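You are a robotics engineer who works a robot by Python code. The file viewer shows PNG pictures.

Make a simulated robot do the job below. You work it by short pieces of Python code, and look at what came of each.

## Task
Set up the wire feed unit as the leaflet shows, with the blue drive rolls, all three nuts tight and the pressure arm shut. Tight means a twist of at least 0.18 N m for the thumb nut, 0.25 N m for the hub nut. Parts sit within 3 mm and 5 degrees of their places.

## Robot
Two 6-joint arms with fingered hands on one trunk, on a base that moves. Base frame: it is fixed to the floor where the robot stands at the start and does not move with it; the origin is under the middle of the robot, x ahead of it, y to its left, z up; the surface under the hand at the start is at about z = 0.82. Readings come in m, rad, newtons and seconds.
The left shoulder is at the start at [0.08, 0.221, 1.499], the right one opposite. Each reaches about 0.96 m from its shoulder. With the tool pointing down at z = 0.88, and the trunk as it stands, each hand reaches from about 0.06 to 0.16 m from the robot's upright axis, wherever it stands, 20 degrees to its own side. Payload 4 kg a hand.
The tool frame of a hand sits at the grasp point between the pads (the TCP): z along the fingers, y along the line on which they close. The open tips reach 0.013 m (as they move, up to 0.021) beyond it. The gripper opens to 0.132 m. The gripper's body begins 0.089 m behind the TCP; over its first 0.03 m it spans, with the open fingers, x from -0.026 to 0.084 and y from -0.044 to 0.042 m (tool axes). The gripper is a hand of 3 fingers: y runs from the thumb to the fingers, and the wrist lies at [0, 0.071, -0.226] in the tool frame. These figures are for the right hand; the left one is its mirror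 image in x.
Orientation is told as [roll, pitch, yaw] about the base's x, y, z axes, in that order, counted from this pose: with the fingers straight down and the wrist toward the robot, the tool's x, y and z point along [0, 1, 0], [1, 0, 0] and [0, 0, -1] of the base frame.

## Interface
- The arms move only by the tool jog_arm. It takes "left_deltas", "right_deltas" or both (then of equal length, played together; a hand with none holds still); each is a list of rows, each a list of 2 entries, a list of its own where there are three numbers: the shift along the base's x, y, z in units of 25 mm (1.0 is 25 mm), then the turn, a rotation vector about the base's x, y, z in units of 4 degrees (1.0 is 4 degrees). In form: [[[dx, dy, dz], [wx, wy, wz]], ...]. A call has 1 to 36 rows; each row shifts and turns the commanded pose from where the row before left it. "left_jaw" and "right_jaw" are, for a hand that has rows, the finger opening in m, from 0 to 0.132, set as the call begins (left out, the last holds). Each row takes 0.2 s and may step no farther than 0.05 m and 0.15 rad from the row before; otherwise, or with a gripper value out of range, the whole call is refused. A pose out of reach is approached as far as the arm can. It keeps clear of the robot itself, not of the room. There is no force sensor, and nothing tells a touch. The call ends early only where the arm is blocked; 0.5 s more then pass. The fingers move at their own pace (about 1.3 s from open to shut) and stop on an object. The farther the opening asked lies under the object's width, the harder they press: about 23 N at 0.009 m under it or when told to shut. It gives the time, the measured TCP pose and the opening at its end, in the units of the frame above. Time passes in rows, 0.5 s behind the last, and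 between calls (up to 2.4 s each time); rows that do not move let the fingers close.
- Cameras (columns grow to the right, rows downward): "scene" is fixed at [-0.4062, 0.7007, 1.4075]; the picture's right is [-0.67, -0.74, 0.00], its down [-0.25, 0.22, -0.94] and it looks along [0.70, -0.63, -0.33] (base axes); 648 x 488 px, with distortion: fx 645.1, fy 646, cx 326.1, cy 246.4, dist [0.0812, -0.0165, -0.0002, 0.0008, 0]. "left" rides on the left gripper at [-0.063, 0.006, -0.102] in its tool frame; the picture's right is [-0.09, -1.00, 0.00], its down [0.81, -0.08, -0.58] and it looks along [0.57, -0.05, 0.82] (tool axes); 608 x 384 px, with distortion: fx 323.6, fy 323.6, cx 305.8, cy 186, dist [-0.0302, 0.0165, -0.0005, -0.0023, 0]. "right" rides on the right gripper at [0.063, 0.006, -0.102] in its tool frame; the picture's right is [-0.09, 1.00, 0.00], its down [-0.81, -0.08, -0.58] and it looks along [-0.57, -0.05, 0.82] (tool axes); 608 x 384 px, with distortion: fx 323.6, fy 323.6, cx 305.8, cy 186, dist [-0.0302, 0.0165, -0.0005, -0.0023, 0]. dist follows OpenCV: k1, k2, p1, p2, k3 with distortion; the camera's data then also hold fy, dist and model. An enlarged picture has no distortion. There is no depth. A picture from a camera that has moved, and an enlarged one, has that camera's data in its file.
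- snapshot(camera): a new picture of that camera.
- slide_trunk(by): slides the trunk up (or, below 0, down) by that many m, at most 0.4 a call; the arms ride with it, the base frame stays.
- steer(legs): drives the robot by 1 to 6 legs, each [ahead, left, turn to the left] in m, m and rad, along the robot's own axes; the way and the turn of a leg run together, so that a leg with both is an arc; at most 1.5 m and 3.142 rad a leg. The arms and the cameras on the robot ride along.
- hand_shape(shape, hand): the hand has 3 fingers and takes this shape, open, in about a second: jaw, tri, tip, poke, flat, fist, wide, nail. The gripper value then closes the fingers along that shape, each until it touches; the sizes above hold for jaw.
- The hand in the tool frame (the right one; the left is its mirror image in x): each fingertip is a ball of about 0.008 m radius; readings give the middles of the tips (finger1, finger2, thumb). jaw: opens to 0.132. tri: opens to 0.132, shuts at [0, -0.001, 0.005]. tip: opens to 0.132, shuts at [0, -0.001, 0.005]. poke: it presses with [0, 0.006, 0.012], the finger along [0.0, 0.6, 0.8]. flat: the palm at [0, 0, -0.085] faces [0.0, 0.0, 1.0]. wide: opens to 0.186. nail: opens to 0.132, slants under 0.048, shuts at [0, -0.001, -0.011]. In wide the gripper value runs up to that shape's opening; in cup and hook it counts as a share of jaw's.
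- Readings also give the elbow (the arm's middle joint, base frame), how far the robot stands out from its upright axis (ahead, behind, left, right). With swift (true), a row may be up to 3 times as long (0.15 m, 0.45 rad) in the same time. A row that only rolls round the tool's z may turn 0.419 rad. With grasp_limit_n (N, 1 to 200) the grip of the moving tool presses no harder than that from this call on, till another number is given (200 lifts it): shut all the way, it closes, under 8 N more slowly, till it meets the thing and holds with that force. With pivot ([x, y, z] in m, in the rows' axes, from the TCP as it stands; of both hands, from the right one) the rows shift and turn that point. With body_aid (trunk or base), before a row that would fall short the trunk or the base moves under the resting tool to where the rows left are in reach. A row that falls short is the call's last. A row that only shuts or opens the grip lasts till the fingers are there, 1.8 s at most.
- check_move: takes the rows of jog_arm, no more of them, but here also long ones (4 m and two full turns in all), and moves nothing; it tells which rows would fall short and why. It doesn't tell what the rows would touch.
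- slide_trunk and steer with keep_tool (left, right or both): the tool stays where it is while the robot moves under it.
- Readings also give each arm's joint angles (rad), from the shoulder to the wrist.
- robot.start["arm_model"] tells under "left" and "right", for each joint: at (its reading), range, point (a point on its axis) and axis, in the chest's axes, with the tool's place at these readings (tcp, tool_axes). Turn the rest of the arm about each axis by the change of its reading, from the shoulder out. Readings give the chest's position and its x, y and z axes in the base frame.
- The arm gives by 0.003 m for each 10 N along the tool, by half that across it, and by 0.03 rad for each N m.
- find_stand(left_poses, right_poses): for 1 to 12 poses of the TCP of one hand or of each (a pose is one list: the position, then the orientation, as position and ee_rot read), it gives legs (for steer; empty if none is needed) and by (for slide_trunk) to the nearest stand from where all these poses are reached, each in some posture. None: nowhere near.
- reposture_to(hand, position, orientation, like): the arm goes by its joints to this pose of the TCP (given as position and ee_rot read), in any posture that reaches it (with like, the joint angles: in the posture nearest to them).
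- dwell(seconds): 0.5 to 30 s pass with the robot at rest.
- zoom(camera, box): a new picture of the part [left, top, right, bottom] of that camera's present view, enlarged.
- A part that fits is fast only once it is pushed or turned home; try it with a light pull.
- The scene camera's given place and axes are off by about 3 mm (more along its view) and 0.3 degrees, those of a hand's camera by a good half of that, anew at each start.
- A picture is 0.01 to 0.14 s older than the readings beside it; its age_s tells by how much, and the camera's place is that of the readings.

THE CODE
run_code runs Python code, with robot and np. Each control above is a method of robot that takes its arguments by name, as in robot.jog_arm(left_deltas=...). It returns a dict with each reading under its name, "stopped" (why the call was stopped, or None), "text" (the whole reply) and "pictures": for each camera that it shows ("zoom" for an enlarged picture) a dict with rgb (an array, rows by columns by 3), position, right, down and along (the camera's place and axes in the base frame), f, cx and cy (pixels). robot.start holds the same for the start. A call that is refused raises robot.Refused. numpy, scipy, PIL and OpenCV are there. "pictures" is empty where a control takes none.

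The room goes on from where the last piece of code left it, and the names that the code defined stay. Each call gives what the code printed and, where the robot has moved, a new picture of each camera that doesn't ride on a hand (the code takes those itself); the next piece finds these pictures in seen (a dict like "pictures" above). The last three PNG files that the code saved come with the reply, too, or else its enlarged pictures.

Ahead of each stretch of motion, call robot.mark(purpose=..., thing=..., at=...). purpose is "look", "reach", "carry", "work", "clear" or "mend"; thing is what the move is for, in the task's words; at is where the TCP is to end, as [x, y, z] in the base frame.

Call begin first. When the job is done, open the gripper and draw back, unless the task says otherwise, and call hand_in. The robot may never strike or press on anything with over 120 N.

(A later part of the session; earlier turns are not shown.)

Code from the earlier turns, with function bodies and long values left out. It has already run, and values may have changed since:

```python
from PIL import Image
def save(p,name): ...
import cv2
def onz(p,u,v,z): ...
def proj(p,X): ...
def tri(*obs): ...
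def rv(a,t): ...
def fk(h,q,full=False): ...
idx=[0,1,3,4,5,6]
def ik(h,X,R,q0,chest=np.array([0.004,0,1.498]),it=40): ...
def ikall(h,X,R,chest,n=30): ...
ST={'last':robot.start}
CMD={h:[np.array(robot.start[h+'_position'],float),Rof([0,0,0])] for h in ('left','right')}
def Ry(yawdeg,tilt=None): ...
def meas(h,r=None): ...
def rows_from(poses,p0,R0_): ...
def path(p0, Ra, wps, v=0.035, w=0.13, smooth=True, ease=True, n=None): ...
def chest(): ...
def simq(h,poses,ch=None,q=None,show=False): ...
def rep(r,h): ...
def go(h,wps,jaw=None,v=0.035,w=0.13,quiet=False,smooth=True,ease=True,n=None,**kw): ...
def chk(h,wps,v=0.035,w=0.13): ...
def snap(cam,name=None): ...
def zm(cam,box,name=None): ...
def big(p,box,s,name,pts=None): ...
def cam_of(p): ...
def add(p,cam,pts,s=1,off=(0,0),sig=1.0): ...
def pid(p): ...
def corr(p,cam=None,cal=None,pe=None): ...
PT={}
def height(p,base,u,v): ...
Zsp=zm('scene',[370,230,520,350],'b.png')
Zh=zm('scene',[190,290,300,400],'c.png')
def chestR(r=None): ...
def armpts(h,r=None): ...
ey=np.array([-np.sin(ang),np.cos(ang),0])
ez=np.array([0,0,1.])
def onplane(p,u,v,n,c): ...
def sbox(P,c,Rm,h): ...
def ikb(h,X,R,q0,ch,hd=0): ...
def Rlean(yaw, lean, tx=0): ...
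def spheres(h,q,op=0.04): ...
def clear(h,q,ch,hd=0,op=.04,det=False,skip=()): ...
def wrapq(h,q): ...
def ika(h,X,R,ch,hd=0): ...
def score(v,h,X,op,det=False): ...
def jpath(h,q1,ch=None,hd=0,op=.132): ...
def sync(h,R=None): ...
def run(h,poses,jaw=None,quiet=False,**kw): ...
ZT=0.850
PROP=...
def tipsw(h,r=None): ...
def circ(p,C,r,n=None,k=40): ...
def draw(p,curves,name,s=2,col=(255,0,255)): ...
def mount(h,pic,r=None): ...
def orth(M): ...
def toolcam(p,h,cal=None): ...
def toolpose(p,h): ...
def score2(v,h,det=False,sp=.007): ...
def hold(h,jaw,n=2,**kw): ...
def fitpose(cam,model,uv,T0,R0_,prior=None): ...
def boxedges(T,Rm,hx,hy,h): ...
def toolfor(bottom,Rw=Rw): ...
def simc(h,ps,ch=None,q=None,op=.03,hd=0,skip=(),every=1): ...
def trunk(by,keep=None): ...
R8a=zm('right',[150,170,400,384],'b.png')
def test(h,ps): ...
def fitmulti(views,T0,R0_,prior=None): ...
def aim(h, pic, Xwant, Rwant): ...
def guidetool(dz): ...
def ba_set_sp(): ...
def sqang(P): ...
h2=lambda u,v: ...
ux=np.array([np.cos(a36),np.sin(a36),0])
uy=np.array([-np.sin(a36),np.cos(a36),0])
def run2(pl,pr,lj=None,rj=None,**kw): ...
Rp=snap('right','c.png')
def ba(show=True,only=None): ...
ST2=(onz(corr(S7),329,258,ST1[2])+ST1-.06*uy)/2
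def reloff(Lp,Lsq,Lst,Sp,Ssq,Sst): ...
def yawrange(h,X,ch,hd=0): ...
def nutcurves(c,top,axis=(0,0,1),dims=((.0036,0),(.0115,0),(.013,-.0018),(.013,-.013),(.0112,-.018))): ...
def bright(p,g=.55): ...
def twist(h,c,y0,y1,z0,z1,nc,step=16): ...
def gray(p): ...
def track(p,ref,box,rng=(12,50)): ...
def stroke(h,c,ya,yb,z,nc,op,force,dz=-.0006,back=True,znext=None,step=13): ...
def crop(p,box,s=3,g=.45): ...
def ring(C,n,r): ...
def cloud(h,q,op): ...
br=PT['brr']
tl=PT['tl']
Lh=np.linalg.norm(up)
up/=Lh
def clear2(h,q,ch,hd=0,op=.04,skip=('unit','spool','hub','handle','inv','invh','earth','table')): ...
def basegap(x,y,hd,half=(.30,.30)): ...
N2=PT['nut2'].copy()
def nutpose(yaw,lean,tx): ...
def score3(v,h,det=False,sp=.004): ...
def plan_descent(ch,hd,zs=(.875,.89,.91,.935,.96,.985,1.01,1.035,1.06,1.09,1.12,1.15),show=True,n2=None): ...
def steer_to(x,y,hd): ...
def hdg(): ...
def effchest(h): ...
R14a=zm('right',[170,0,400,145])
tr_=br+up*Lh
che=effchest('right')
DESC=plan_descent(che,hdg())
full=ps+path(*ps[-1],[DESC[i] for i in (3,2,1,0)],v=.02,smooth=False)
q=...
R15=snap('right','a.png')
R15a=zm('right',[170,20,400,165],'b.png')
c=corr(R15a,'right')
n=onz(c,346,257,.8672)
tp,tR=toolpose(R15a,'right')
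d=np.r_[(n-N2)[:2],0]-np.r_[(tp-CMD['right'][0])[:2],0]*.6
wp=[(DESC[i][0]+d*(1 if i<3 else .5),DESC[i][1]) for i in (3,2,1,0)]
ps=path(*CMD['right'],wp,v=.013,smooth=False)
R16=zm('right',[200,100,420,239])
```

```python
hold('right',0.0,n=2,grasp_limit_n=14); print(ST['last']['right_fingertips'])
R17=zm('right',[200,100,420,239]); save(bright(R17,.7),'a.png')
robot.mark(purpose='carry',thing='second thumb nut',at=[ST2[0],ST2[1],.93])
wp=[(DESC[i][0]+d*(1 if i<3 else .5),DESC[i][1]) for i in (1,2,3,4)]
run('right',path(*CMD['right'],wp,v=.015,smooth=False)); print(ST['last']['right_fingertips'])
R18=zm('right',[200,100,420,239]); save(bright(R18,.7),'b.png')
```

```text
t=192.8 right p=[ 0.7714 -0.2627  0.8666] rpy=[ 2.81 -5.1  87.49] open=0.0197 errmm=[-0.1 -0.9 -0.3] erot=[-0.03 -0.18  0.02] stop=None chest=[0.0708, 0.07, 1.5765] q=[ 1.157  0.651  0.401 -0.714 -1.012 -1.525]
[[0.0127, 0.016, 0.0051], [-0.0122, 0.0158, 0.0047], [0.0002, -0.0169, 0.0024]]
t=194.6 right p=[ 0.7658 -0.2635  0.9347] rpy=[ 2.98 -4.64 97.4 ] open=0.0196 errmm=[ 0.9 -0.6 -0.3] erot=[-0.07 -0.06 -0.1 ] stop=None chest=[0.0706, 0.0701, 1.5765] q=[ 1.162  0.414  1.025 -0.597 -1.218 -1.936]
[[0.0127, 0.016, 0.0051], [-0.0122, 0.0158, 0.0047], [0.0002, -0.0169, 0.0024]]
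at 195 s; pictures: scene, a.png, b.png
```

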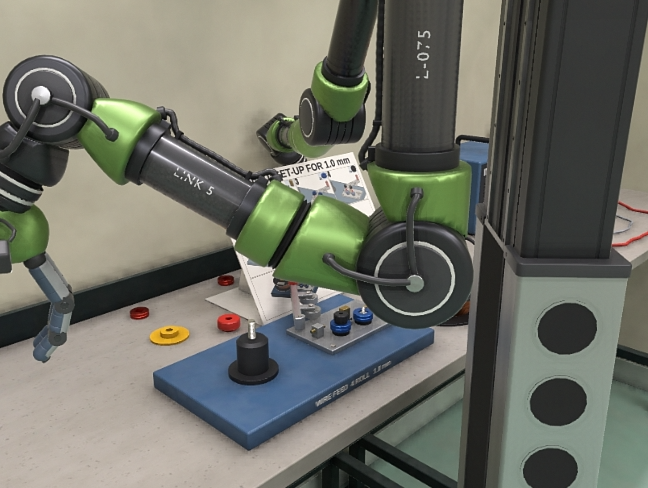

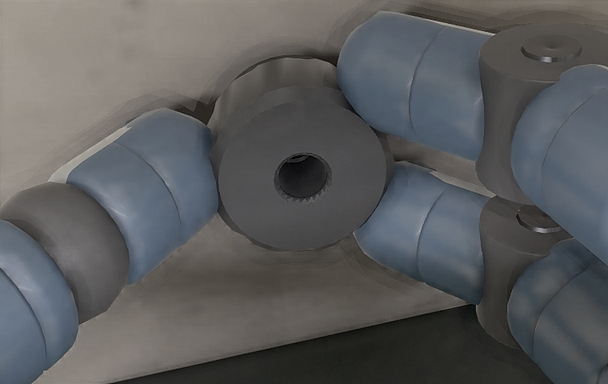

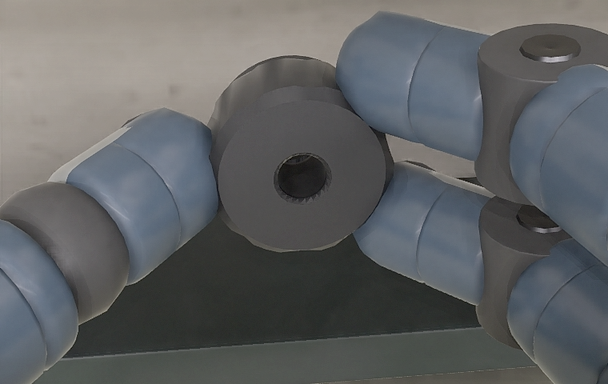

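```python
def fitcirc(c,uv,z):
    P=np.array([onz(c,u,v,z) for u,v in uv])[:,:2]; A=np.c_[2*P,np.ones(len(P))]; s=np.linalg.lstsq(A,(P**2).sum(1),rcond=None)[0]
    r=np.sqrt(s[2]+s[:2]@s[:2]); return s[:2],r,np.round((np.linalg.norm(P-s[:2],axis=1)-r)*1e3,1)
SPc=PT['spool']; print(SPc)
c=corr(R8a); print('flange',fitcirc(c,[(403,195),(380,270),(322,316),(256,328),(190,317),(153,295),(385,125),(340,72)],SPc[2]))
print('bore',fitcirc(c,[(203,195),(288,195),(245,153),(245,232)],SPc[2]))
c=corr(Zsp,'scene'); print('flange',fitcirc(c,[(109,205),(510,222),(300,138),(320,286),(150,250),(460,268),(180,155),(450,167)],SPc[2]))
print('bore',fitcirc(c,[(256,207),(361,208),(308,187),(308,228)],SPc[2]))
c=corr(Zh,'scene'); H=PT['hubtop']; print(H)
for n,(l,r_,v) in dict(body=(285,428,230),flange=(249,473,352),stud=(337,369,150)).items():
    mid=height(c,H,(l+r_)/2,v); w=(r_-l)/c['f']*((mid-c['position'])@c['along']); print(n,mid,w)
print('hub top face',height(c,H,354,211))
draw(Zsp,[circ(corr(Zsp,'scene'),SPc-[0,0,dz],r,ez) for dz,r in((0,.09),(.004,.09),(.046,.09),(.05,.09),(0,.0235))],'a.png')
```

```text
[ 0.3532 -0.2988  0.904 ]
flange (array([ 0.3533, -0.2984]), np.float64(0.10030414369676592), array([-0.7,  0.5,  0.6, -0.7,  0.7, -0.5, -0.5,  0.7]))
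bore (array([ 0.3533, -0.2987]), np.float64(0.027283802065993703), array([-0.2, -0.2,  0.2,  0.2]))
flange (array([ 0.3521, -0.2985]), np.float64(0.09882316382270281), array([ 1.7,  0.2,  1.8, -1. ,  2.6, -1.9, -5.5,  1.9]))
bore (array([ 0.3528, -0.2991]), np.float64(0.027099182807338317), array([-0.7, -0.7,  0.7,  0.7]))
[0.3475 0.1788 0.9713]
body [0.3474 0.1786 0.9345] 0.05039419334579806
flange [0.3476 0.1789 0.8858] 0.08017674721941717
stud [0.3474 0.1786 0.9656] 0.011163723824912652
hub top face [0.3477 0.1791 0.942 ]
at 195 s; pictures: a.png
```

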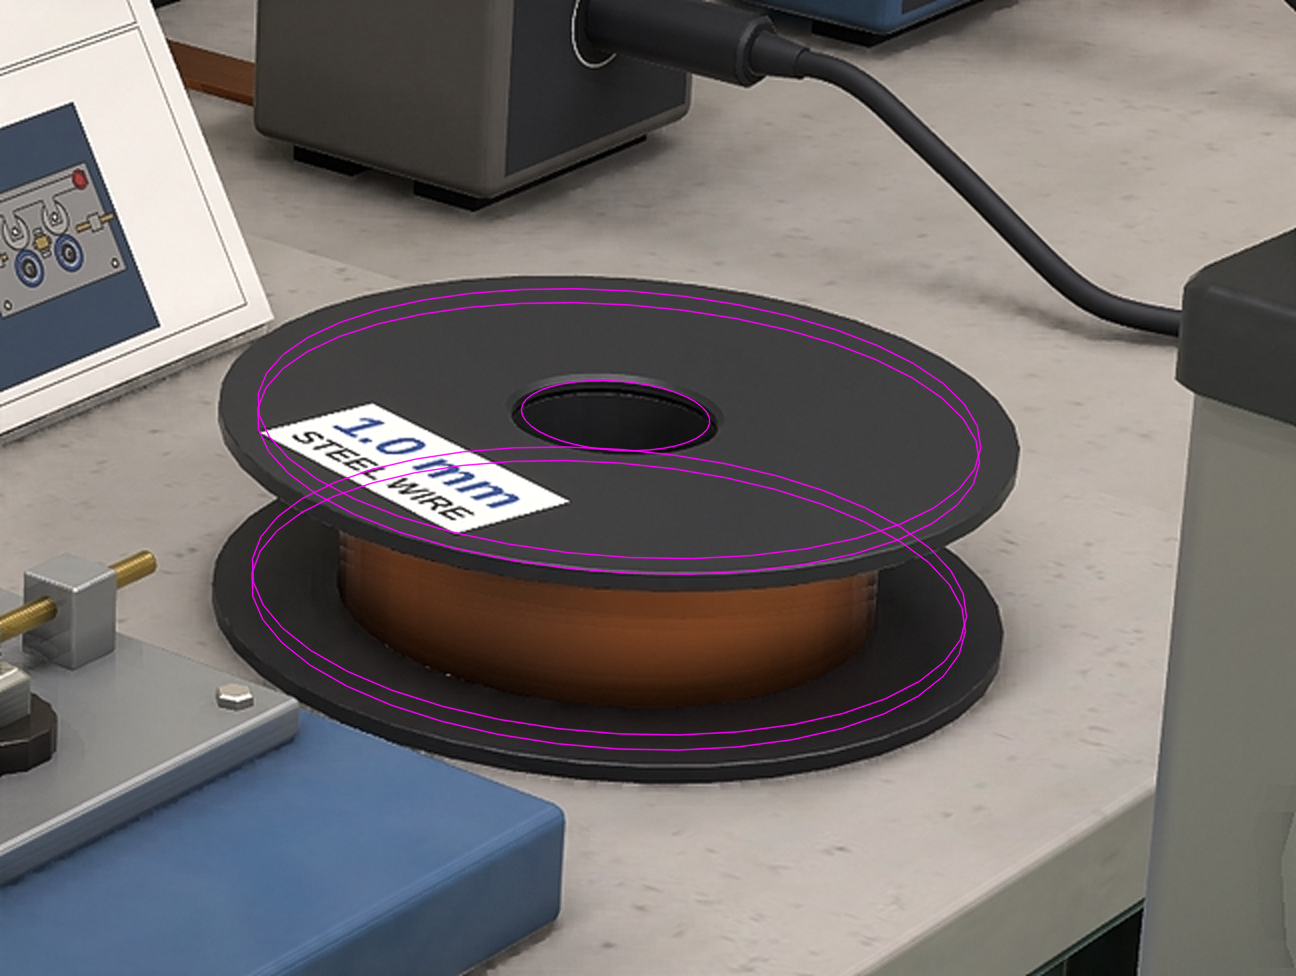

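```python
c=corr(Rp,'right'); LB=np.array([onz(c,*a,SPc[2]) for a in[(216,229),(255,220),(284,285),(245,292)]]); m=LB.mean(0)-SPc; print('label az',np.degrees(np.arctan2(m[1],m[0])),np.linalg.norm(m))
c=corr(Zsp,'scene'); LB=np.array([onz(c,*a,SPc[2]) for a in[(130,216),(186,201),(285,250),(228,266)]]); m=LB.mean(0)-SPc; print('label az',np.degrees(np.arctan2(m[1],m[0])),np.linalg.norm(m))
# leaflet's view from above, rectified by the base's corners
Hm=cv2.getPerspectiveTransform(np.float32([[163,213],[421,123],[494,316],[240,417]]),np.float32([[.23,.43],[.23,0],[0,0],[0,.43]]))
pp=cv2.perspectiveTransform(np.float32([[[269,291],[262,339],[306,321],[316,351],[271,369],[339,224],[425,188],[381,264],[416,252]]]),Hm)[0]; m=pp[1:5].mean(0)-pp[0]; print(pp,np.degrees(np.arctan2(m[1],m[0])))
def rimpose(C,az,tilt=45,r=.085):
    # thumb low and outside, fingers on top; C = centre of the flange's mid-plane
    R=Rlean(az+180,0,-tilt); u=np.array([np.cos(np.radians(az)),np.sin(np.radians(az)),0])
    return C+u*r-R@[0,0,.0047],R
Cp=np.r_[SPc[:2],.902]; Ch=np.r_[H[:2],.939]
print(rimpose(Cp,90)[1].round(2))
for ch in ([-.04,-.06,1.577],[-.04,-.06,1.50],[-.08,-.06,1.50],[-.10,-.06,1.45]):
    print(ch)
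    for C,az in ((Cp,55),(Cp+[0,0,.13],55),((Cp+Ch)/2+[0,0,.11],95),(Ch+[0,0,.095],135),(Ch,135)):
        s=''
        for h,a in (('left',az),('right',az+180)):
            q,o=ika(h,*rimpose(C,a),np.array(ch)); q=(q+np.pi)%(2*np.pi)-np.pi; s+=f' {h} {q[idx].round(2)} {o:.3f}'
        print('  ',s)
```

```text
label az 78.91124475733868 0.06714176019783383
label az 78.80081541249712 0.06445573681178664
[[0.1138 0.3218]
 [0.0685 0.3576]
 [0.0697 0.2848]
 [0.0357 0.2868]
 [0.0353 0.361 ]
 [0.1555 0.1827]
 [0.1604 0.0319]
 [0.0986 0.1426]
 [0.0974 0.0828]] 179.3049
[[ 1.   -0.   -0.  ]
 [-0.   -0.71 -0.71]
 [ 0.    0.71 -0.71]]
[-0.04, -0.06, 1.577]
    left [-0.6   0.51  0.71  0.1  -1.22 -1.61] 0.000 right [ 0.72 -0.26  1.67  0.09 -1.43 -1.69] 0.000
    left [-0.6   0.4   1.28  0.09 -1.68 -1.57] 0.000 right [ 0.72 -0.29  2.08  0.09 -1.8  -1.66] 0.000
    left [-0.08 -0.22  2.01  0.09 -1.78 -1.38] 0.000 right [-0.07 -0.12  1.93  0.09 -1.81 -1.56] 0.000
    left [ 0.74 -0.4   2.16  0.09 -1.76 -1.51] 0.000 right [-0.61  0.49  1.14  0.09 -1.65 -1.74] 0.000
    left [ 0.74 -0.38  1.88  0.09 -1.49 -1.53] 0.000 right [-0.61  0.57  0.71  0.1  -1.31 -1.77] 0.000
[-0.04, -0.06, 1.5]
    left [-0.6   0.41  1.1   0.09 -1.52 -1.58] 0.000 right [ 0.72 -0.29  1.93  0.09 -1.65 -1.67] 0.000
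    left [-0.6   0.42  1.47  0.1  -1.89 -1.55] 0.000 right [ 0.72 -0.24  2.27  0.1  -2.04 -1.64] 0.000
    left [-0.08 -0.17  2.2   0.1  -2.02 -1.36] 0.000 right [-0.07 -0.07  2.11  0.1  -2.04 -1.54] 0.000
    left [ 0.74 -0.35  2.36  0.1  -2.01 -1.48] 0.000 right [-0.61  0.5   1.34  0.1  -1.86 -1.71] 0.000
    left [ 0.74 -0.4   2.11  0.09 -1.71 -1.51] 0.000 right [-0.61  0.49  1.08  0.09 -1.59 -1.74] 0.000
[-0.08, -0.06, 1.5]
    left [-0.56  0.53  0.91  0.09 -1.45 -1.63] 0.000 right [ 0.63 -0.21  1.86  0.09 -1.65 -1.59] 0.000
    left [-0.56  0.51  1.32  0.1  -1.84 -1.59] 0.000 right [ 0.63 -0.15  2.19  0.1  -2.04 -1.55] 0.000
    left [-0.07 -0.06  2.09  0.1  -2.02 -1.37] 0.000 right [-0.06  0.03  2.    0.1  -2.03 -1.55] 0.000
    left [ 0.64 -0.26  2.29  0.1  -2.02 -1.38] 0.000 right [-0.58  0.6   1.17  0.09 -1.8  -1.76] 0.000
    left [ 0.64 -0.31  2.05  0.09 -1.73 -1.41] 0.000 right [-0.58  0.62  0.87  0.09 -1.51 -1.79] 0.000
[-0.1, -0.06, 1.45]
    left [-0.54  0.56  1.    0.09 -1.57 -1.64] 0.000 right [ 0.6  -0.16  1.96  0.09 -1.8  -1.54] 0.000
    left [-0.54  0.59  1.33  0.1  -1.93 -1.6 ] 0.000 right [ 0.6  -0.05  2.24  0.11 -2.2  -1.49] 0.000
    left [-0.07  0.05  2.13  0.11 -2.17 -1.35] 0.000 right [-0.06  0.13  2.03  0.11 -2.16 -1.54] 0.000
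    left [ 0.6  -0.15  2.35  0.11 -2.19 -1.32] 0.000 right [-0.56  0.68  1.18  0.1  -1.89 -1.77] 0.000
    left [ 0.6  -0.25  2.15  0.09 -1.88 -1.35] 0.000 right [-0.56  0.66  0.94  0.09 -1.63 -1.79] 0.000
at 195 s; pictures: none, as the robot has not moved
```

```python
che=effchest('right'); hd=hdg()
Xk=np.array([.585,-.20,1.10]); Rk=Rlean(122,-3,-5)
wp=[DESC[i] for i in (5,6,7,8,11)]+[([.75,-.258,1.165],Rlean(120,-3,-5)),([.66,-.235,1.17],Rlean(120,-3,-5)),(Xk,Rk)]
ps=path(*CMD['right'],wp,v=.028,smooth=False); test('right',ps)
q=np.array(ST['last']['right_joint angles'])
for P,Q in ps:
    q,e,m=ikb('right',P,Q,q,che,hd); print(P.round(3),q[idx].round(2),round(m,2),clear2('right',q,che,hd,.02)[:1])
chF=np.array([-.027,-.062,1.577])
for t in np.linspace(0,1,6):
    q,e,m=ikb('right',Xk,Rk,q,che+(chF-che)*t,hd*(1-t)); print(t,q[idx].round(2),round(m,2),round(e,4),round(basegap(*(che+(chF-che)*t)[:2],hd*(1-t)),3))
```

```text
19 every row is in reach
[ 0.765 -0.262  0.948] [ 1.16  0.39  1.1  -0.58 -1.23 -2.03] 0.71 [(0.023, 'wall', 'wrist')]
[ 0.767 -0.261  0.965] [ 1.16  0.37  1.18 -0.54 -1.22 -2.17] 0.71 [(0.0194, 'leaf', 'cam')]
[ 0.769 -0.26   0.975] [ 1.16  0.36  1.23 -0.5  -1.19 -2.31] 0.69 [(0.0191, 'leaf', 'cam')]
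[ 0.771 -0.259  0.988] [ 1.16  0.35  1.28 -0.45 -1.18 -2.44] 0.56 [(0.0187, 'leaf', 'cam')]
[ 0.771 -0.26   1.014] [ 1.16  0.34  1.36 -0.43 -1.25 -2.49] 0.51 [(0.0182, 'wall', 'palm')]
[ 0.77  -0.261  1.04 ] [ 1.16  0.35  1.43 -0.42 -1.31 -2.53] 0.47 [(0.0196, 'wall', 'palm')]
[ 0.77  -0.261  1.067] [ 1.16  0.36  1.5  -0.41 -1.38 -2.56] 0.44 [(0.0196, 'wall', 'palm')]
[ 0.77  -0.261  1.094] [ 1.16  0.37  1.55 -0.41 -1.45 -2.59] 0.42 [(0.0197, 'wall', 'palm')]
[ 0.77  -0.261  1.12 ] [ 1.16  0.39  1.6  -0.41 -1.51 -2.61] 0.39 [(0.0197, 'wall', 'palm')]
[ 0.759 -0.259  1.144] [ 1.17  0.39  1.68 -0.4  -1.59 -2.62] 0.38 [(0.0317, 'wall', 'palm')]
[ 0.746 -0.257  1.165] [ 1.18  0.38  1.76 -0.4  -1.66 -2.63] 0.35 [(0.0457, 'wall', 'palm')]
[ 0.721 -0.25   1.167] [ 1.19  0.32  1.86 -0.4  -1.69 -2.65] 0.32 [(0.0425, 'leaf', 'tip')]
[ 0.695 -0.244  1.168] [ 1.2   0.26  1.95 -0.4  -1.72 -2.67] 0.29 [(0.0386, 'leaf', 'tip')]
[ 0.669 -0.237  1.169] [ 1.21  0.2   2.04 -0.39 -1.74 -2.69] 0.26 [(0.0361, 'leaf', 'tip')]
[ 0.648 -0.23   1.159] [ 1.21  0.14  2.1  -0.39 -1.73 -2.69] 0.28 [(0.032, 'leaf', 'tip')]
[ 0.63  -0.221  1.142] [ 1.21  0.06  2.13 -0.38 -1.69 -2.69] 0.32 [(0.0342, 'leaf', 'tip')]
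[ 0.612 -0.212  1.125] [ 1.21 -0.01  2.16 -0.38 -1.65 -2.67] 0.33 [(0.0399, 'leaf', 'f2')]
[ 0.593 -0.204  1.108] [ 1.21 -0.09  2.19 -0.37 -1.6  -2.66] 0.34 [(0.0468, 'leaf', 'f2')]
[ 0.585 -0.2    1.1  ] [ 1.21 -0.12  2.2  -0.37 -1.57 -2.66] 0.35 [(0.0499, 'leaf', 'f2')]
0.0 [ 1.21 -0.12  2.2  -0.37 -1.57 -2.66] 0.35 0.0 0.031
0.2 [ 0.84 -0.07  2.14 -0.47 -1.65 -2.49] 0.36 0.0 0.071
0.4 [ 0.5   0.02  2.04 -0.53 -1.71 -2.35] 0.3 0.0 0.113
0.6000000000000001 [ 0.22  0.15  1.88 -0.57 -1.74 -2.23] 0.26 0.0 0.154
0.8 [-0.03  0.29  1.68 -0.59 -1.74 -2.13] 0.26 0.0 0.106
1.0 [-0.25  0.46  1.43 -0.6  -1.7  -2.04] 0.31 0.0 0.038
at 195 s; pictures: scene
```

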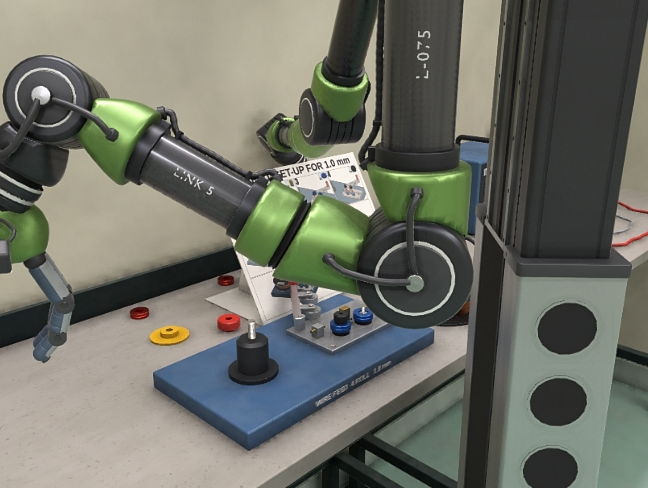

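```python
wp[-1]=(np.array([.57,-.195,1.10]),Rk)
run('right',path(*CMD['right'],wp,v=.028,smooth=False)); print(ST['last']['right_fingertips'])
def steer_to(x,y,hd,keep=None):
    x0,y0,h0=ST['last']['robot x, y, heading']; th_=hd-h0; d=rv([0,0,1],-h0-th_/2)[:2,:2]@[x-x0,y-y0]
    if abs(th_)>1e-3: d*=(th_/2)/np.sin(th_/2)
    r=robot.steer(legs=[[float(d[0]),float(d[1]),float(th_)]],**({'keep_tool':keep} if keep else {})); ST['last']=r; sync('left');sync('right')
    print(d,th_,r['robot x, y, heading'],r['stopped'],r['chest position']); return r
r=steer_to(-.03,-.055,0.0,keep='right'); print(r['text'])
R19=zm('right',[200,100,420,239]); save(bright(R19,.7),'a.png')
```

```text
t=199.8 right p=[ 0.5716 -0.196   1.1004] rpy=[  3.15  -5.16 121.98] open=0.0197 errmm=[ 1.6 -1.   0.4] erot=[ 0.05  0.21 -0.  ] stop=None chest=[0.0699, 0.0702, 1.5781] q=[ 1.218 -0.157  2.227 -0.363 -1.567 -2.662]
[[0.0115, 0.0152, 0.0048], [-0.0123, 0.0163, 0.0043], [-0.0002, -0.0175, 0.0032]]
[-0.1464 -0.0806] -0.8 [-0.0367, -0.0545, -0.016] None [-0.0308, -0.0561, 1.5768]
time_s: 207.0
left_position: [0.4123, 0.1681, 1.1093]
left_ee_rot: [0.0, -0.001, -2.721]
left_opening: 0.0321
left_shape: jaw
left_fingertips: [[-0.0131, 0.0237, 0.0042], [0.0124, 0.0239, 0.0047], [-0.0001, -0.0247, 0.004]]
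left_joint angles: [-0.065, -0.15, 0.0, 2.238, -0.316, -1.457, -2.707]
left_elbow: [0.0314, 0.1652, 1.2]
right_position: [0.5663, -0.2061, 1.0985]
right_ee_rot: [0.054, -0.087, 2.11]
right_opening: 0.0193
right_shape: tip
right_fingertips: [[0.0115, 0.0152, 0.0048], [-0.0123, 0.0163, 0.0043], [0.0007, -0.0169, 0.0036]]
right_joint angles: [-0.255, 0.419, 0.0, 1.501, -0.602, -1.726, -2.049]
right_elbow: [0.2249, -0.2363, 1.2494]
trunk travel left (down, up): [-0.83, 0.01]
robot x, y, heading: [-0.0367, -0.0545, -0.016]
stands out: [0.656, 0.29, 0.314, 0.307]
chest position: [-0.0308, -0.0561, 1.5768]
chest axes: [[0.9998, -0.0173, -0.0025], [0.0173, 0.9999, -0.0005], [0.0025, 0.0005, 1.0]]
at 207 s; pictures: scene, a.png
```

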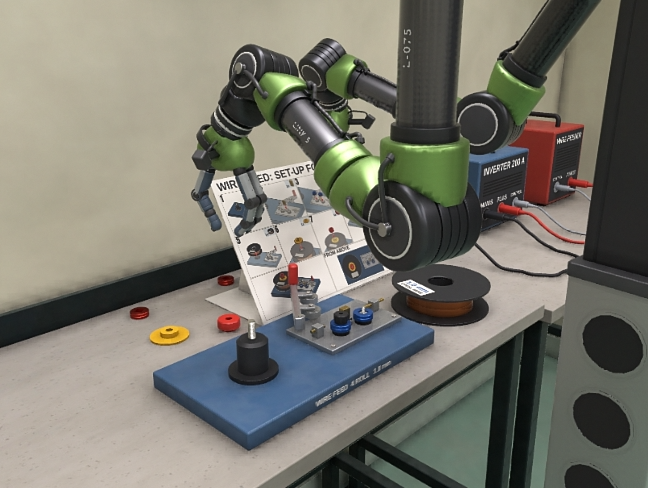

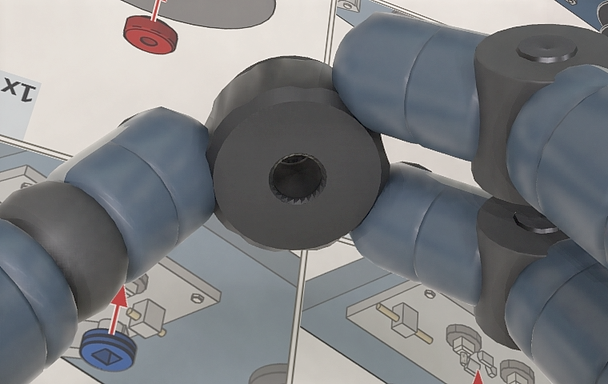

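```python
def simc(h,ps,ch=None,q=None,op=.03,hd=None,skip=(),every=1):
    ch=effchest(h) if ch is None else np.array(ch); hd=hdg() if hd is None else hd; q=np.array(ST['last'][h+'_joint angles'] if q is None else q,float)
    for i,(P,Q) in enumerate(ps):
        q,e,m=ikb(h,P,Q,q,ch,hd)
        if i%every==0 or i==len(ps)-1: print(P.round(3),q[idx].round(2),'m',round(m,2),'e',round(e,4),clear(h,q,ch,hd,op=op,det=True,skip=skip)[:2])
    return q
Rn=Rlean(202,-3,-5); NC2=np.array([0,.0015,0])
Xh=np.r_[ST2[:2],.9425]-Rn@NC2
ps=path(*CMD['right'],[([.44,-.13,1.0],Rlean(165,-3,-5)),(Xh+[0,0,.018],Rn),(Xh,Rn)],v=.03)
simc('right',ps,op=.02,every=3,skip=('unit',))
run('right',ps); print(ST['last']['right_fingertips'])
R20=zm('right',[200,50,420,230]); save(bright(R20,.7),'a.png'); S27=zm('scene',[344,284,384,326]); save(bright(S27),'b.png')
```

```text
[ 0.555 -0.199  1.09 ] [-0.27  0.38  1.53 -0.59 -1.7  -2.09] m 0.31 e 0.0 [(0.0756, 'leaf', 'f2'), (0.0973, 'prop', 'knuckle')]
[ 0.494 -0.163  1.042] [-0.37  0.18  1.67 -0.51 -1.52 -2.28] m 0.49 e 0.0 [(0.0934, 'leaf', 'knuckle'), (0.1084, 'handle', 'tip')]
[ 0.434 -0.126  0.998] [-0.49  0.02  1.75 -0.42 -1.32 -2.46] m 0.55 e 0.0 [(0.09, 'handle', 'f2'), (0.1147, 'leaf', 'knuckle')]
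[ 0.381 -0.089  0.975] [-0.61 -0.1   1.8  -0.31 -1.18 -2.67] m 0.33 e 0.0 [(0.07, 'handle', 'knuckle'), (0.1373, 'spool', 'tip')]
[ 0.347 -0.066  0.942] [-0.7  -0.15  1.76 -0.24 -1.05 -2.8 ] m 0.2 e 0.0 [(0.0934, 'handle', 'knuckle'), (0.1168, 'table', 'tip')]
t=210.2 right p=[ 0.3462 -0.0657  0.9408] rpy=[   2.64   -5.04 -157.79] open=0.0196 errmm=[-0.7  0.1 -1.6] erot=[0.32 0.18 0.18] stop=None chest=[-0.0328, -0.0561, 1.576] q=[-0.696 -0.15   1.751 -0.237 -1.028 -2.805]
[[0.0115, 0.0152, 0.0048], [-0.0123, 0.0163, 0.0043], [0.0, -0.0182, 0.003]]
at 210 s; pictures: scene, a.png, b.png
```

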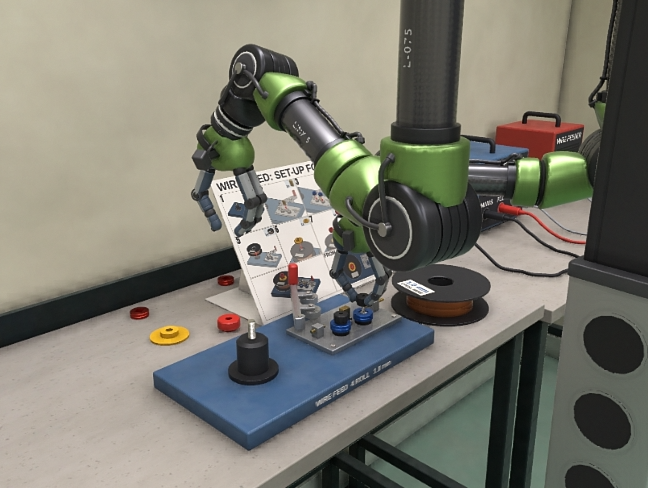

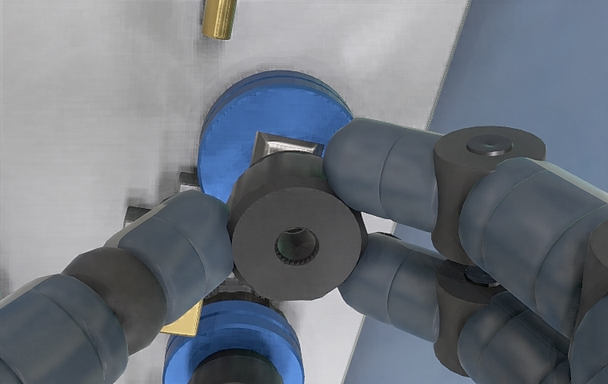

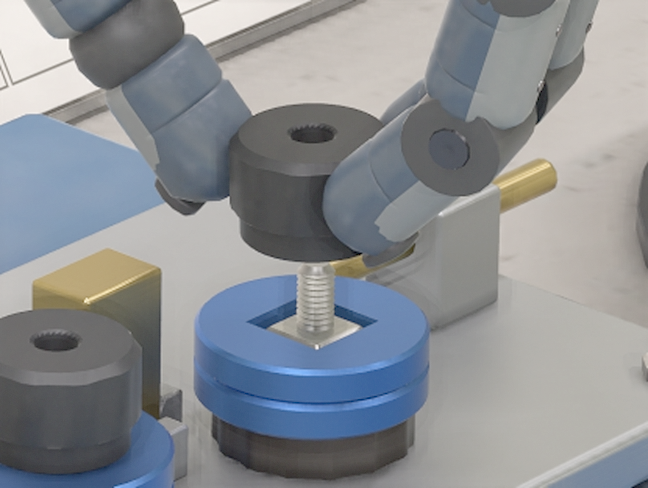

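```python
cr=corr(R20,'right'); cs=corr(S27,'scene')
k,e=tri((cr,325,143),(cs,378,319)); print('corner',k,e,'->stud',k+.00725*(ux+uy), ST2, onz(cs,316,266,ST2[2]), onz(cr,257,131,k[2])+.00725*(-ux+uy))
nt,e=tri((cr,297,245),(cs,312,133)); print('nut top',nt,e); tp,tR=toolpose(R20,'right'); print(tR.T@(nt-tp))
dims=((.0038,0),(.0113,0),(.0128,-.0016),(.0128,-.0122),(.0113,-.017))
R20b=zm('right',[250,95,360,205]); S27b=zm('scene',[350,289,378,317])
draw(bright(R20b),nutcurves(corr(R20b,'right'),nt,dims=dims),'a.png'); draw(bright(S27b),nutcurves(corr(S27b,'scene'),nt,dims=dims),'b.png')
```

```text
corner [ 0.3411 -0.0756  0.909 ] [0.0002, 0.0002] ->stud [ 0.3479 -0.0679  0.909 ] [ 0.3455 -0.0663  0.9199] [ 0.3448 -0.0656  0.9199] [ 0.3483 -0.0674  0.909 ]
nut top [ 0.3475 -0.0665  0.9414] [0.0003, 0.0003]
[-0.0001  0.001   0.0003]
at 210 s; pictures: a.png, b.png
```

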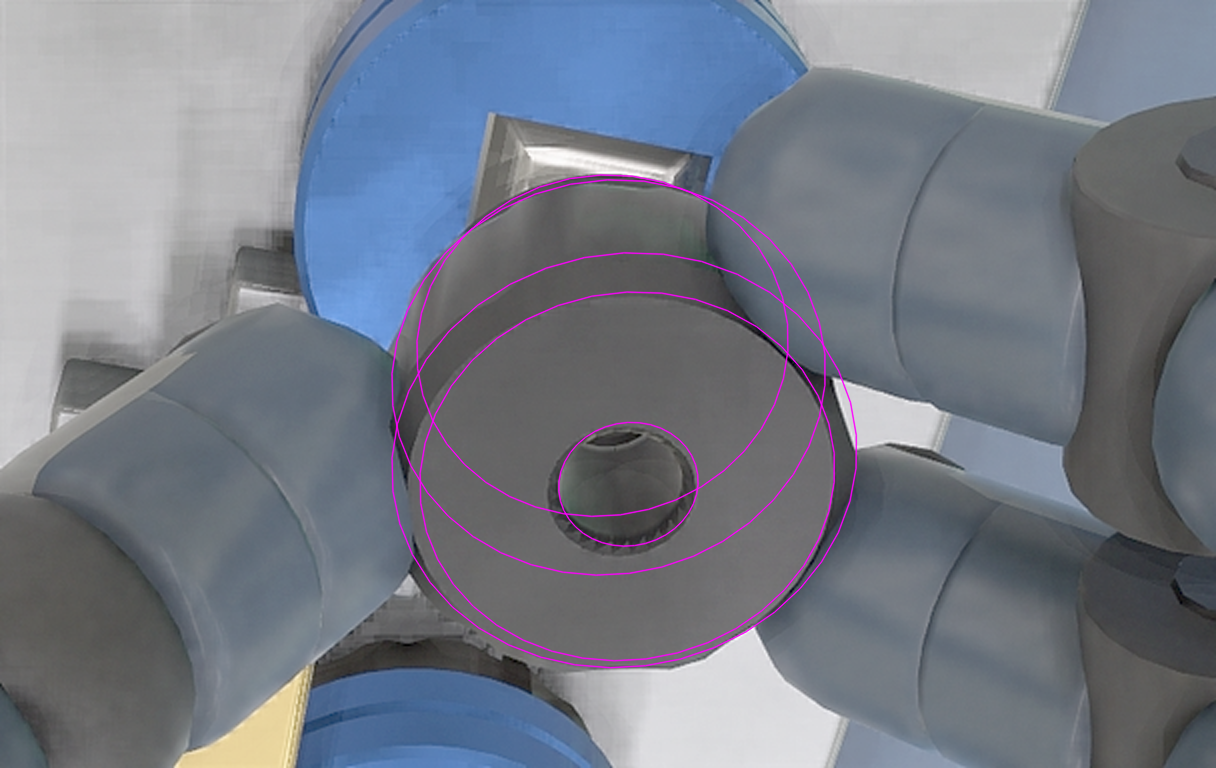

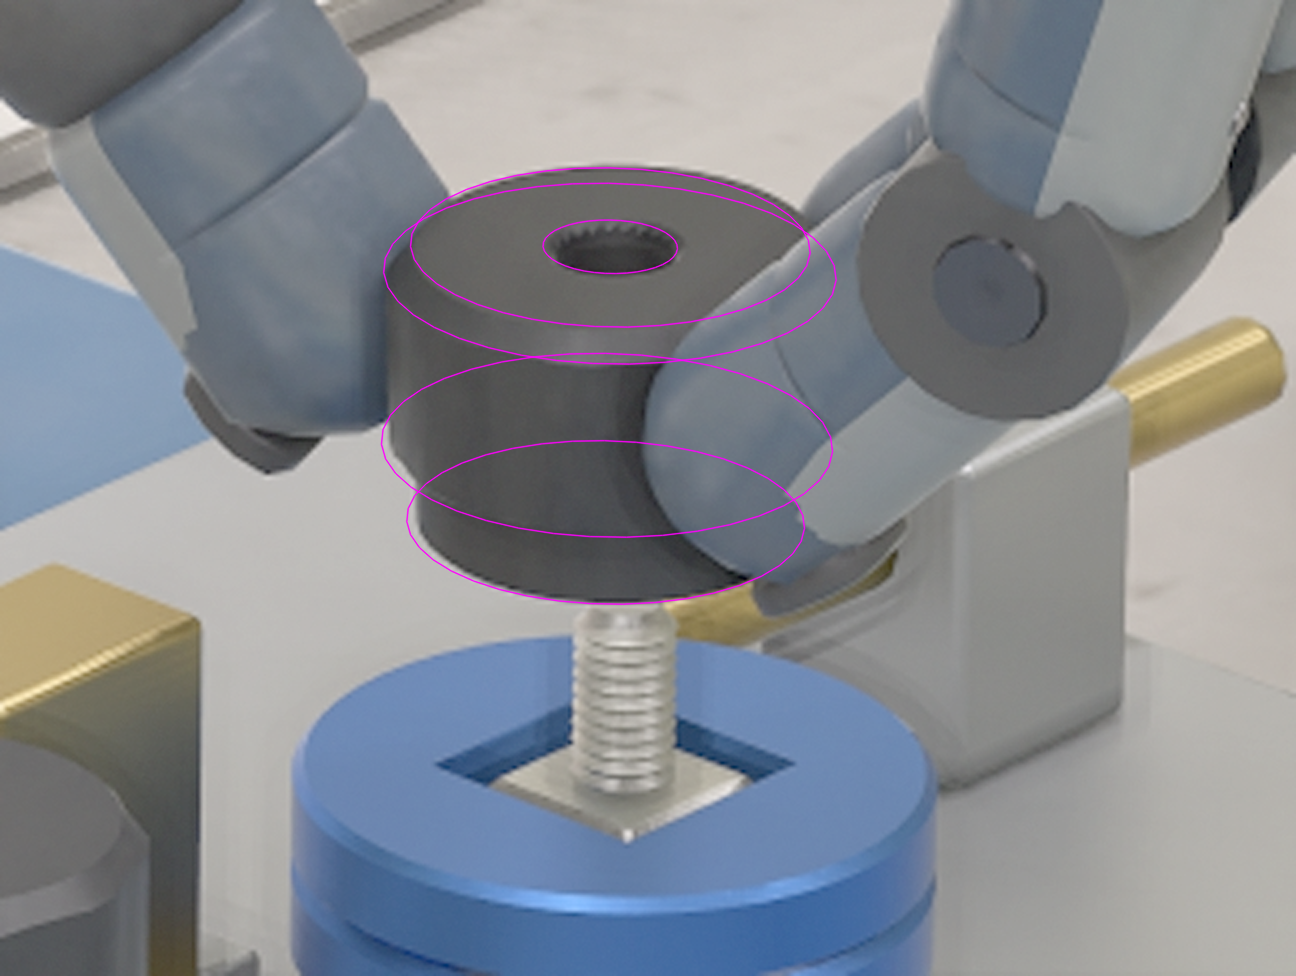

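```python
p0,R=CMD['right']; d=np.array([.0002,-.0016,0])
run('right',[(p0+d+[0,0,z],R) for z in (-.001,-.004,-.007,-.0095,-.0118)])
R21=zm('right',[250,95,360,205]); save(bright(R21,.7),'a.png'); S28=zm('scene',[350,294,378,322]); save(bright(S28),'b.png'); print(ST['last']['right_fingertips'])
```

```text
t=212.3 right p=[ 0.3473 -0.0663  0.9296] rpy=[   2.64   -5.04 -157.96] open=0.0196 errmm=[ 0.2  1.1 -1. ] erot=[0.32 0.18 0.  ] stop=None chest=[-0.0339, -0.057, 1.5774] q=[-0.688 -0.147  1.716 -0.234 -0.998 -2.805]
[[0.0115, 0.0152, 0.0048], [-0.0123, 0.0163, 0.0043], [0.0, -0.0182, 0.003]]
at 212 s; pictures: scene, a.png, b.png
```

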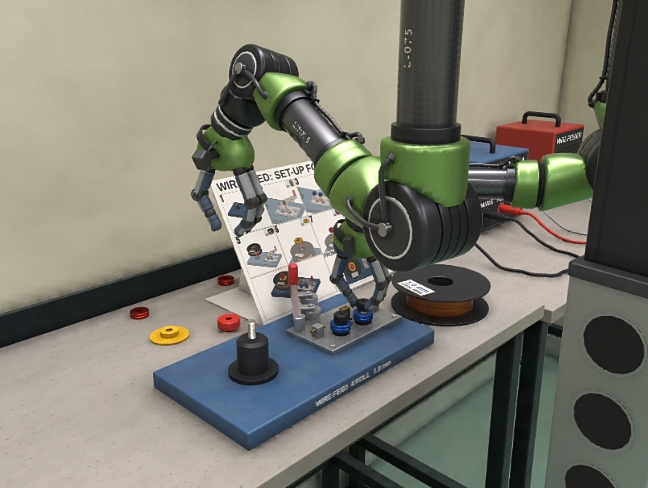

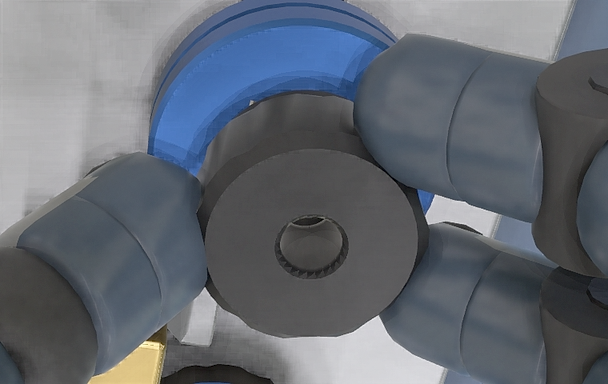

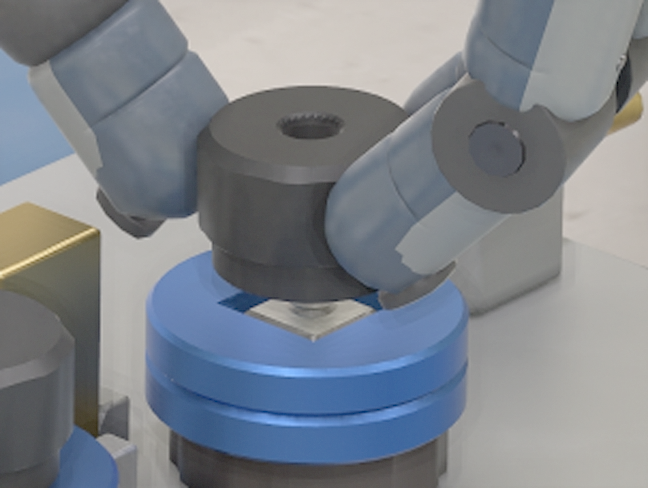

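```python
p0,R=CMD['right']; NC2=np.array([0,.0012,0]); C2=p0+R@NC2; z=p0[2]-.001
robot.mark(purpose='work',thing='second thumb nut',at=C2.tolist())
ps=[]
for t in np.arange(1,8)/7:
    Q=Rlean(202-74*t,-3,-5); ps.append((np.r_[C2[:2],p0[2]-.0014*min(1,2*t)]-Q@NC2,Q))
run('right',ps)
NC2=np.array([0,.0016,0]); z=.9292
ps=[(CMD['right'][0].copy(),CMD['right'][1].copy())]
for t in np.arange(1,5)/4:
    Q=Rlean(128+77*t,-3*(1-t),-5*(1-t)); ps.append((np.r_[C2[:2],z]-Q@NC2,Q))
run('right',ps,jaw=.029)
R22=zm('right',[250,95,360,205]); save(bright(R22,.7),'a.png'); S29=zm('scene',[350,294,378,322]); save(bright(S29),'b.png'); print(ST['last']['right_fingertips'],track(S29,S28,(265,105,355,150)))
```

```text
t=214.2 right p=[ 0.3455 -0.069   0.9284] rpy=[  2.92  -4.81 128.34] open=0.0199 errmm=[-1.2 -0.2 -0.7] erot=[-0.1  -0.18  0.34] stop=None chest=[-0.0341, -0.0565, 1.5773] q=[-0.757  0.003  1.557 -0.611 -1.642 -1.538]
t=216.6 right p=[ 0.3477 -0.0682  0.9297] rpy=[   0.06   -0.06 -154.99] open=0.0276 errmm=[ 0.3 -1.1  0.5] erot=[-0.08  0.03  0.01] stop=None chest=[-0.0334, -0.0572, 1.5774] q=[-0.66  -0.206  1.754 -0.175 -0.869 -2.871]
[[0.0119, 0.0222, 0.0047], [-0.0124, 0.0221, 0.0056], [0.0003, -0.0227, 0.0041]] (np.int64(4), 11.2, 0.98)
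at 217 s; pictures: scene, a.png, b.png
```

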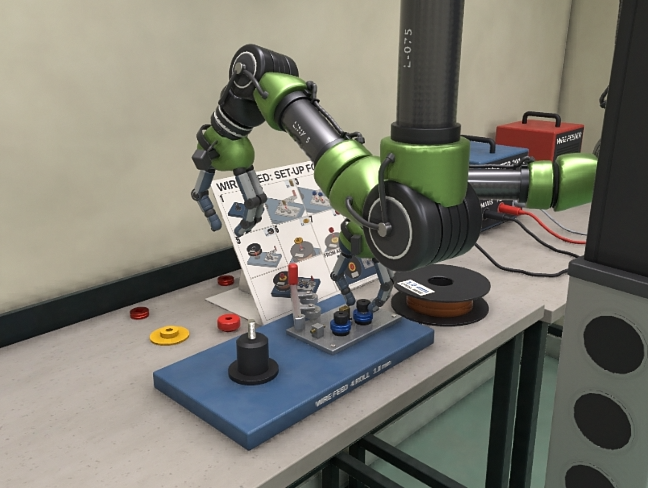

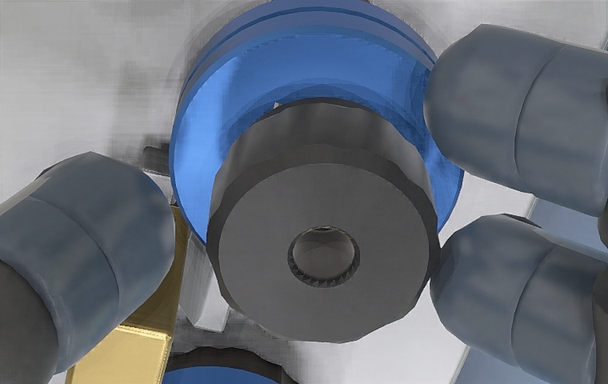

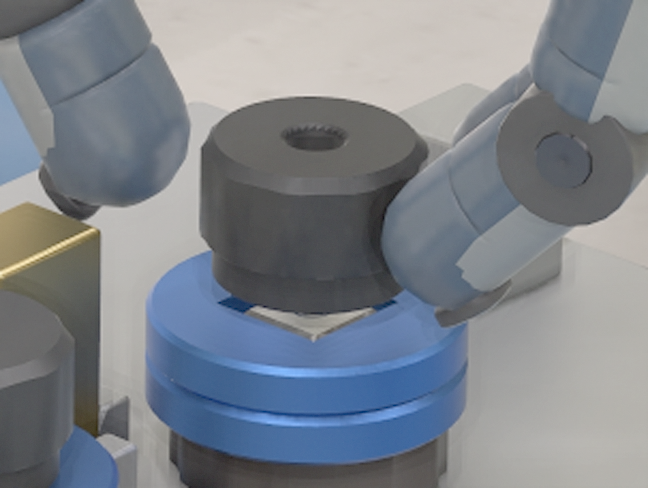

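```python
prev=0; z=.9283
for k in range(21):
    force=14 if prev<25.5 else 200
    s,pic=stroke('right',C2,205,128,z,NC2,.029,force,znext=z-.00021,step=16 if force==14 else 11); z-=.00021
    S=zm('scene',[350,294,378,322]); tr=track(S,S29,(268,115,360,162)); print(k,force,s,tr)
    adv=tr[1]-prev; prev=tr[1]
    if adv<1.15: break
save(bright(S),'b.png'); save(bright(pic,.7),'a.png'); S30=S
```

```text
0 14 t=218.6 erot=[ 0.06  0.2  -0.06] err=[-2.  -2.   0.4] op=0.0169 (np.int64(0), 1.7, 1.0)
1 14 t=223.4 erot=[ 0.04 -0.05  0.17] err=[-0.9 -1.2  0.3] op=0.0176 (np.int64(0), 3.4, 0.99)
2 14 t=228.6 erot=[0.02 0.16 0.06] err=[-1.6 -2.8  0.1] op=0.0182 (np.int64(0), 5.1, 1.0)
3 14 t=233.5 erot=[ 0.23 -0.11  0.17] err=[-1.8 -1.3  2.3] op=0.0182 (np.int64(0), 7.1, 1.0)
4 14 t=238.5 erot=[-0.03  0.13  0.17] err=[-1.9 -3.8  1.4] op=0.0167 (np.int64(0), 9.1, 1.0)
5 14 t=243.2 erot=[-0.12 -0.31 -0.  ] err=[-1.9 -2.6  1.8] op=0.0177 (np.int64(0), 10.9, 1.0)
6 14 t=248.4 erot=[-0.02 -0.16  0.11] err=[-3.1 -2.1  1.4] op=0.019 (np.int64(0), 12.6, 0.99)
7 14 t=253.2 erot=[-0.09 -0.07 -0.  ] err=[-1.2 -1.5  1.6] op=0.0173 (np.int64(0), 14.3, 0.99)
8 14 t=257.8 erot=[-0.04  0.05  0.06] err=[-2.4 -2.3  1.5] op=0.0183 (np.int64(0), 16.1, 0.99)
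9 14 t=262.4 erot=[ 0.22  0.1  -0.  ] err=[-2.8 -2.6  0.7] op=0.0177 (np.int64(0), 17.9, 1.0)
10 14 t=267.4 erot=[0.1  0.15 0.11] err=[-1.5 -1.8  3.1] op=0.0188 (np.int64(0), 19.9, 0.99)
11 14 t=272.5 erot=[ 0.21  0.02 -0.06] err=[-2.6 -1.6  2.4] op=0.0177 (np.int64(0), 21.6, 0.99)
12 14 t=277.0 erot=[-0.05 -0.04 -0.06] err=[-1.1 -3.2  1.6] op=0.0159 (np.int64(0), 23.3, 0.99)
13 14 t=281.9 erot=[-0.15 -0.27  0.11] err=[-2.2 -1.8  1.6] op=0.0183 (np.int64(-1), 25.1, 0.99)
14 14 t=286.5 erot=[-0.07 -0.28  0.11] err=[-1.6 -2.9  1.8] op=0.017 (np.int64(-1), 26.8, 0.99)
15 200 t=291.7 erot=[-0.05 -0.12  0.17] err=[-2.5 -1.5  3.1] op=0.0181 (np.int64(0), 28.7, 0.99)
16 200 t=296.6 erot=[0.05 0.04 0.4 ] err=[-1.9 -1.8  1.8] op=0.0187 (np.int64(0), 30.2, 0.99)
17 200 t=301.5 erot=[-0.04  0.05  0.34] err=[-1.9 -4.   1.4] op=0.0183 (np.int64(0), 31.1, 0.99)
at 304 s; pictures: scene, b.png, a.png
```

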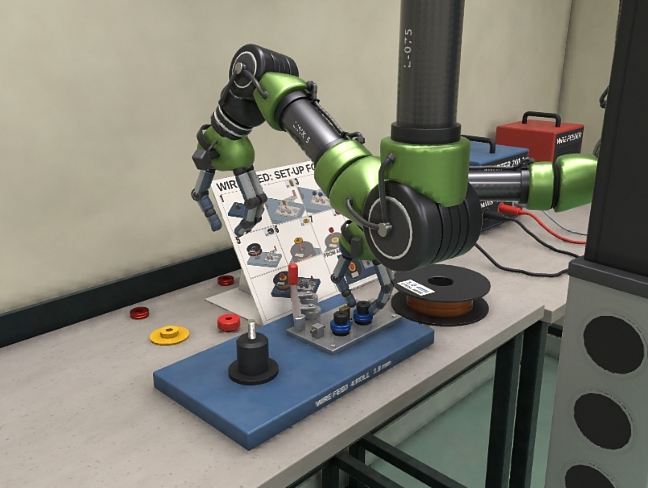

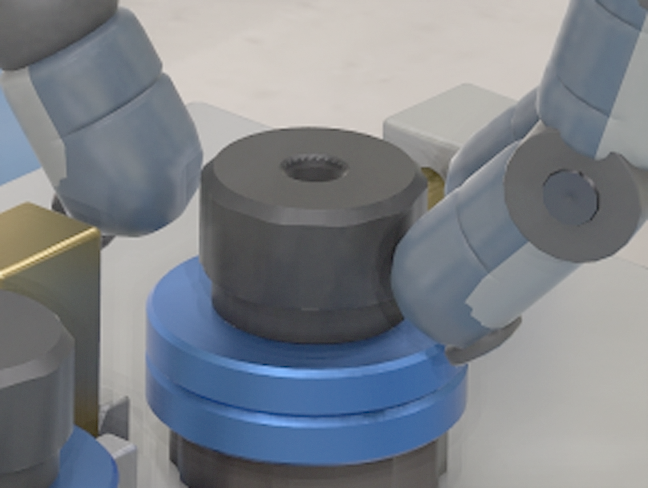

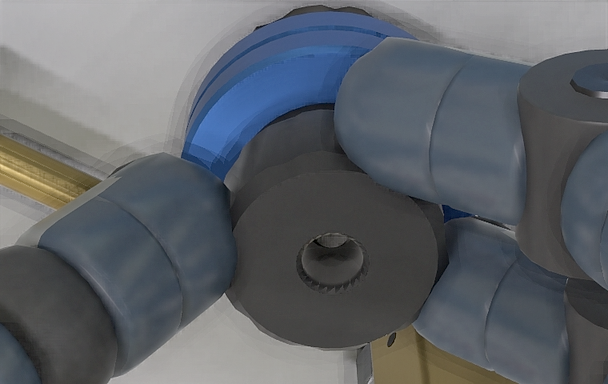

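```python
R23=zm('right',[250,95,360,205]); save(bright(R23,.7),'a.png'); rep(ST['last'],'right'); print(ST['last']['right_fingertips'],C2,z)
Image.fromarray(np.vstack([crop(S30,(180,115,450,265)),crop(S29,(180,85,450,235))])).save('b.png')
```

```text
t=303.8 right p=[ 0.3472 -0.0685  0.9266] rpy=[   0.11    0.   -155.27] open=0.0281 errmm=[-0.2 -1.4  2.1] erot=[-0.1  -0.05 -0.27] stop=None chest=[-0.0339, -0.0572, 1.5761] q=[-0.661 -0.204  1.742 -0.182 -0.859 -2.861]
[[0.0124, 0.0219, 0.0061], [-0.0114, 0.0223, 0.006], [0.0004, -0.0224, 0.0035]] [ 0.346  -0.0678  0.9307] 0.9245199999999992
at 304 s; pictures: a.png, b.png
```

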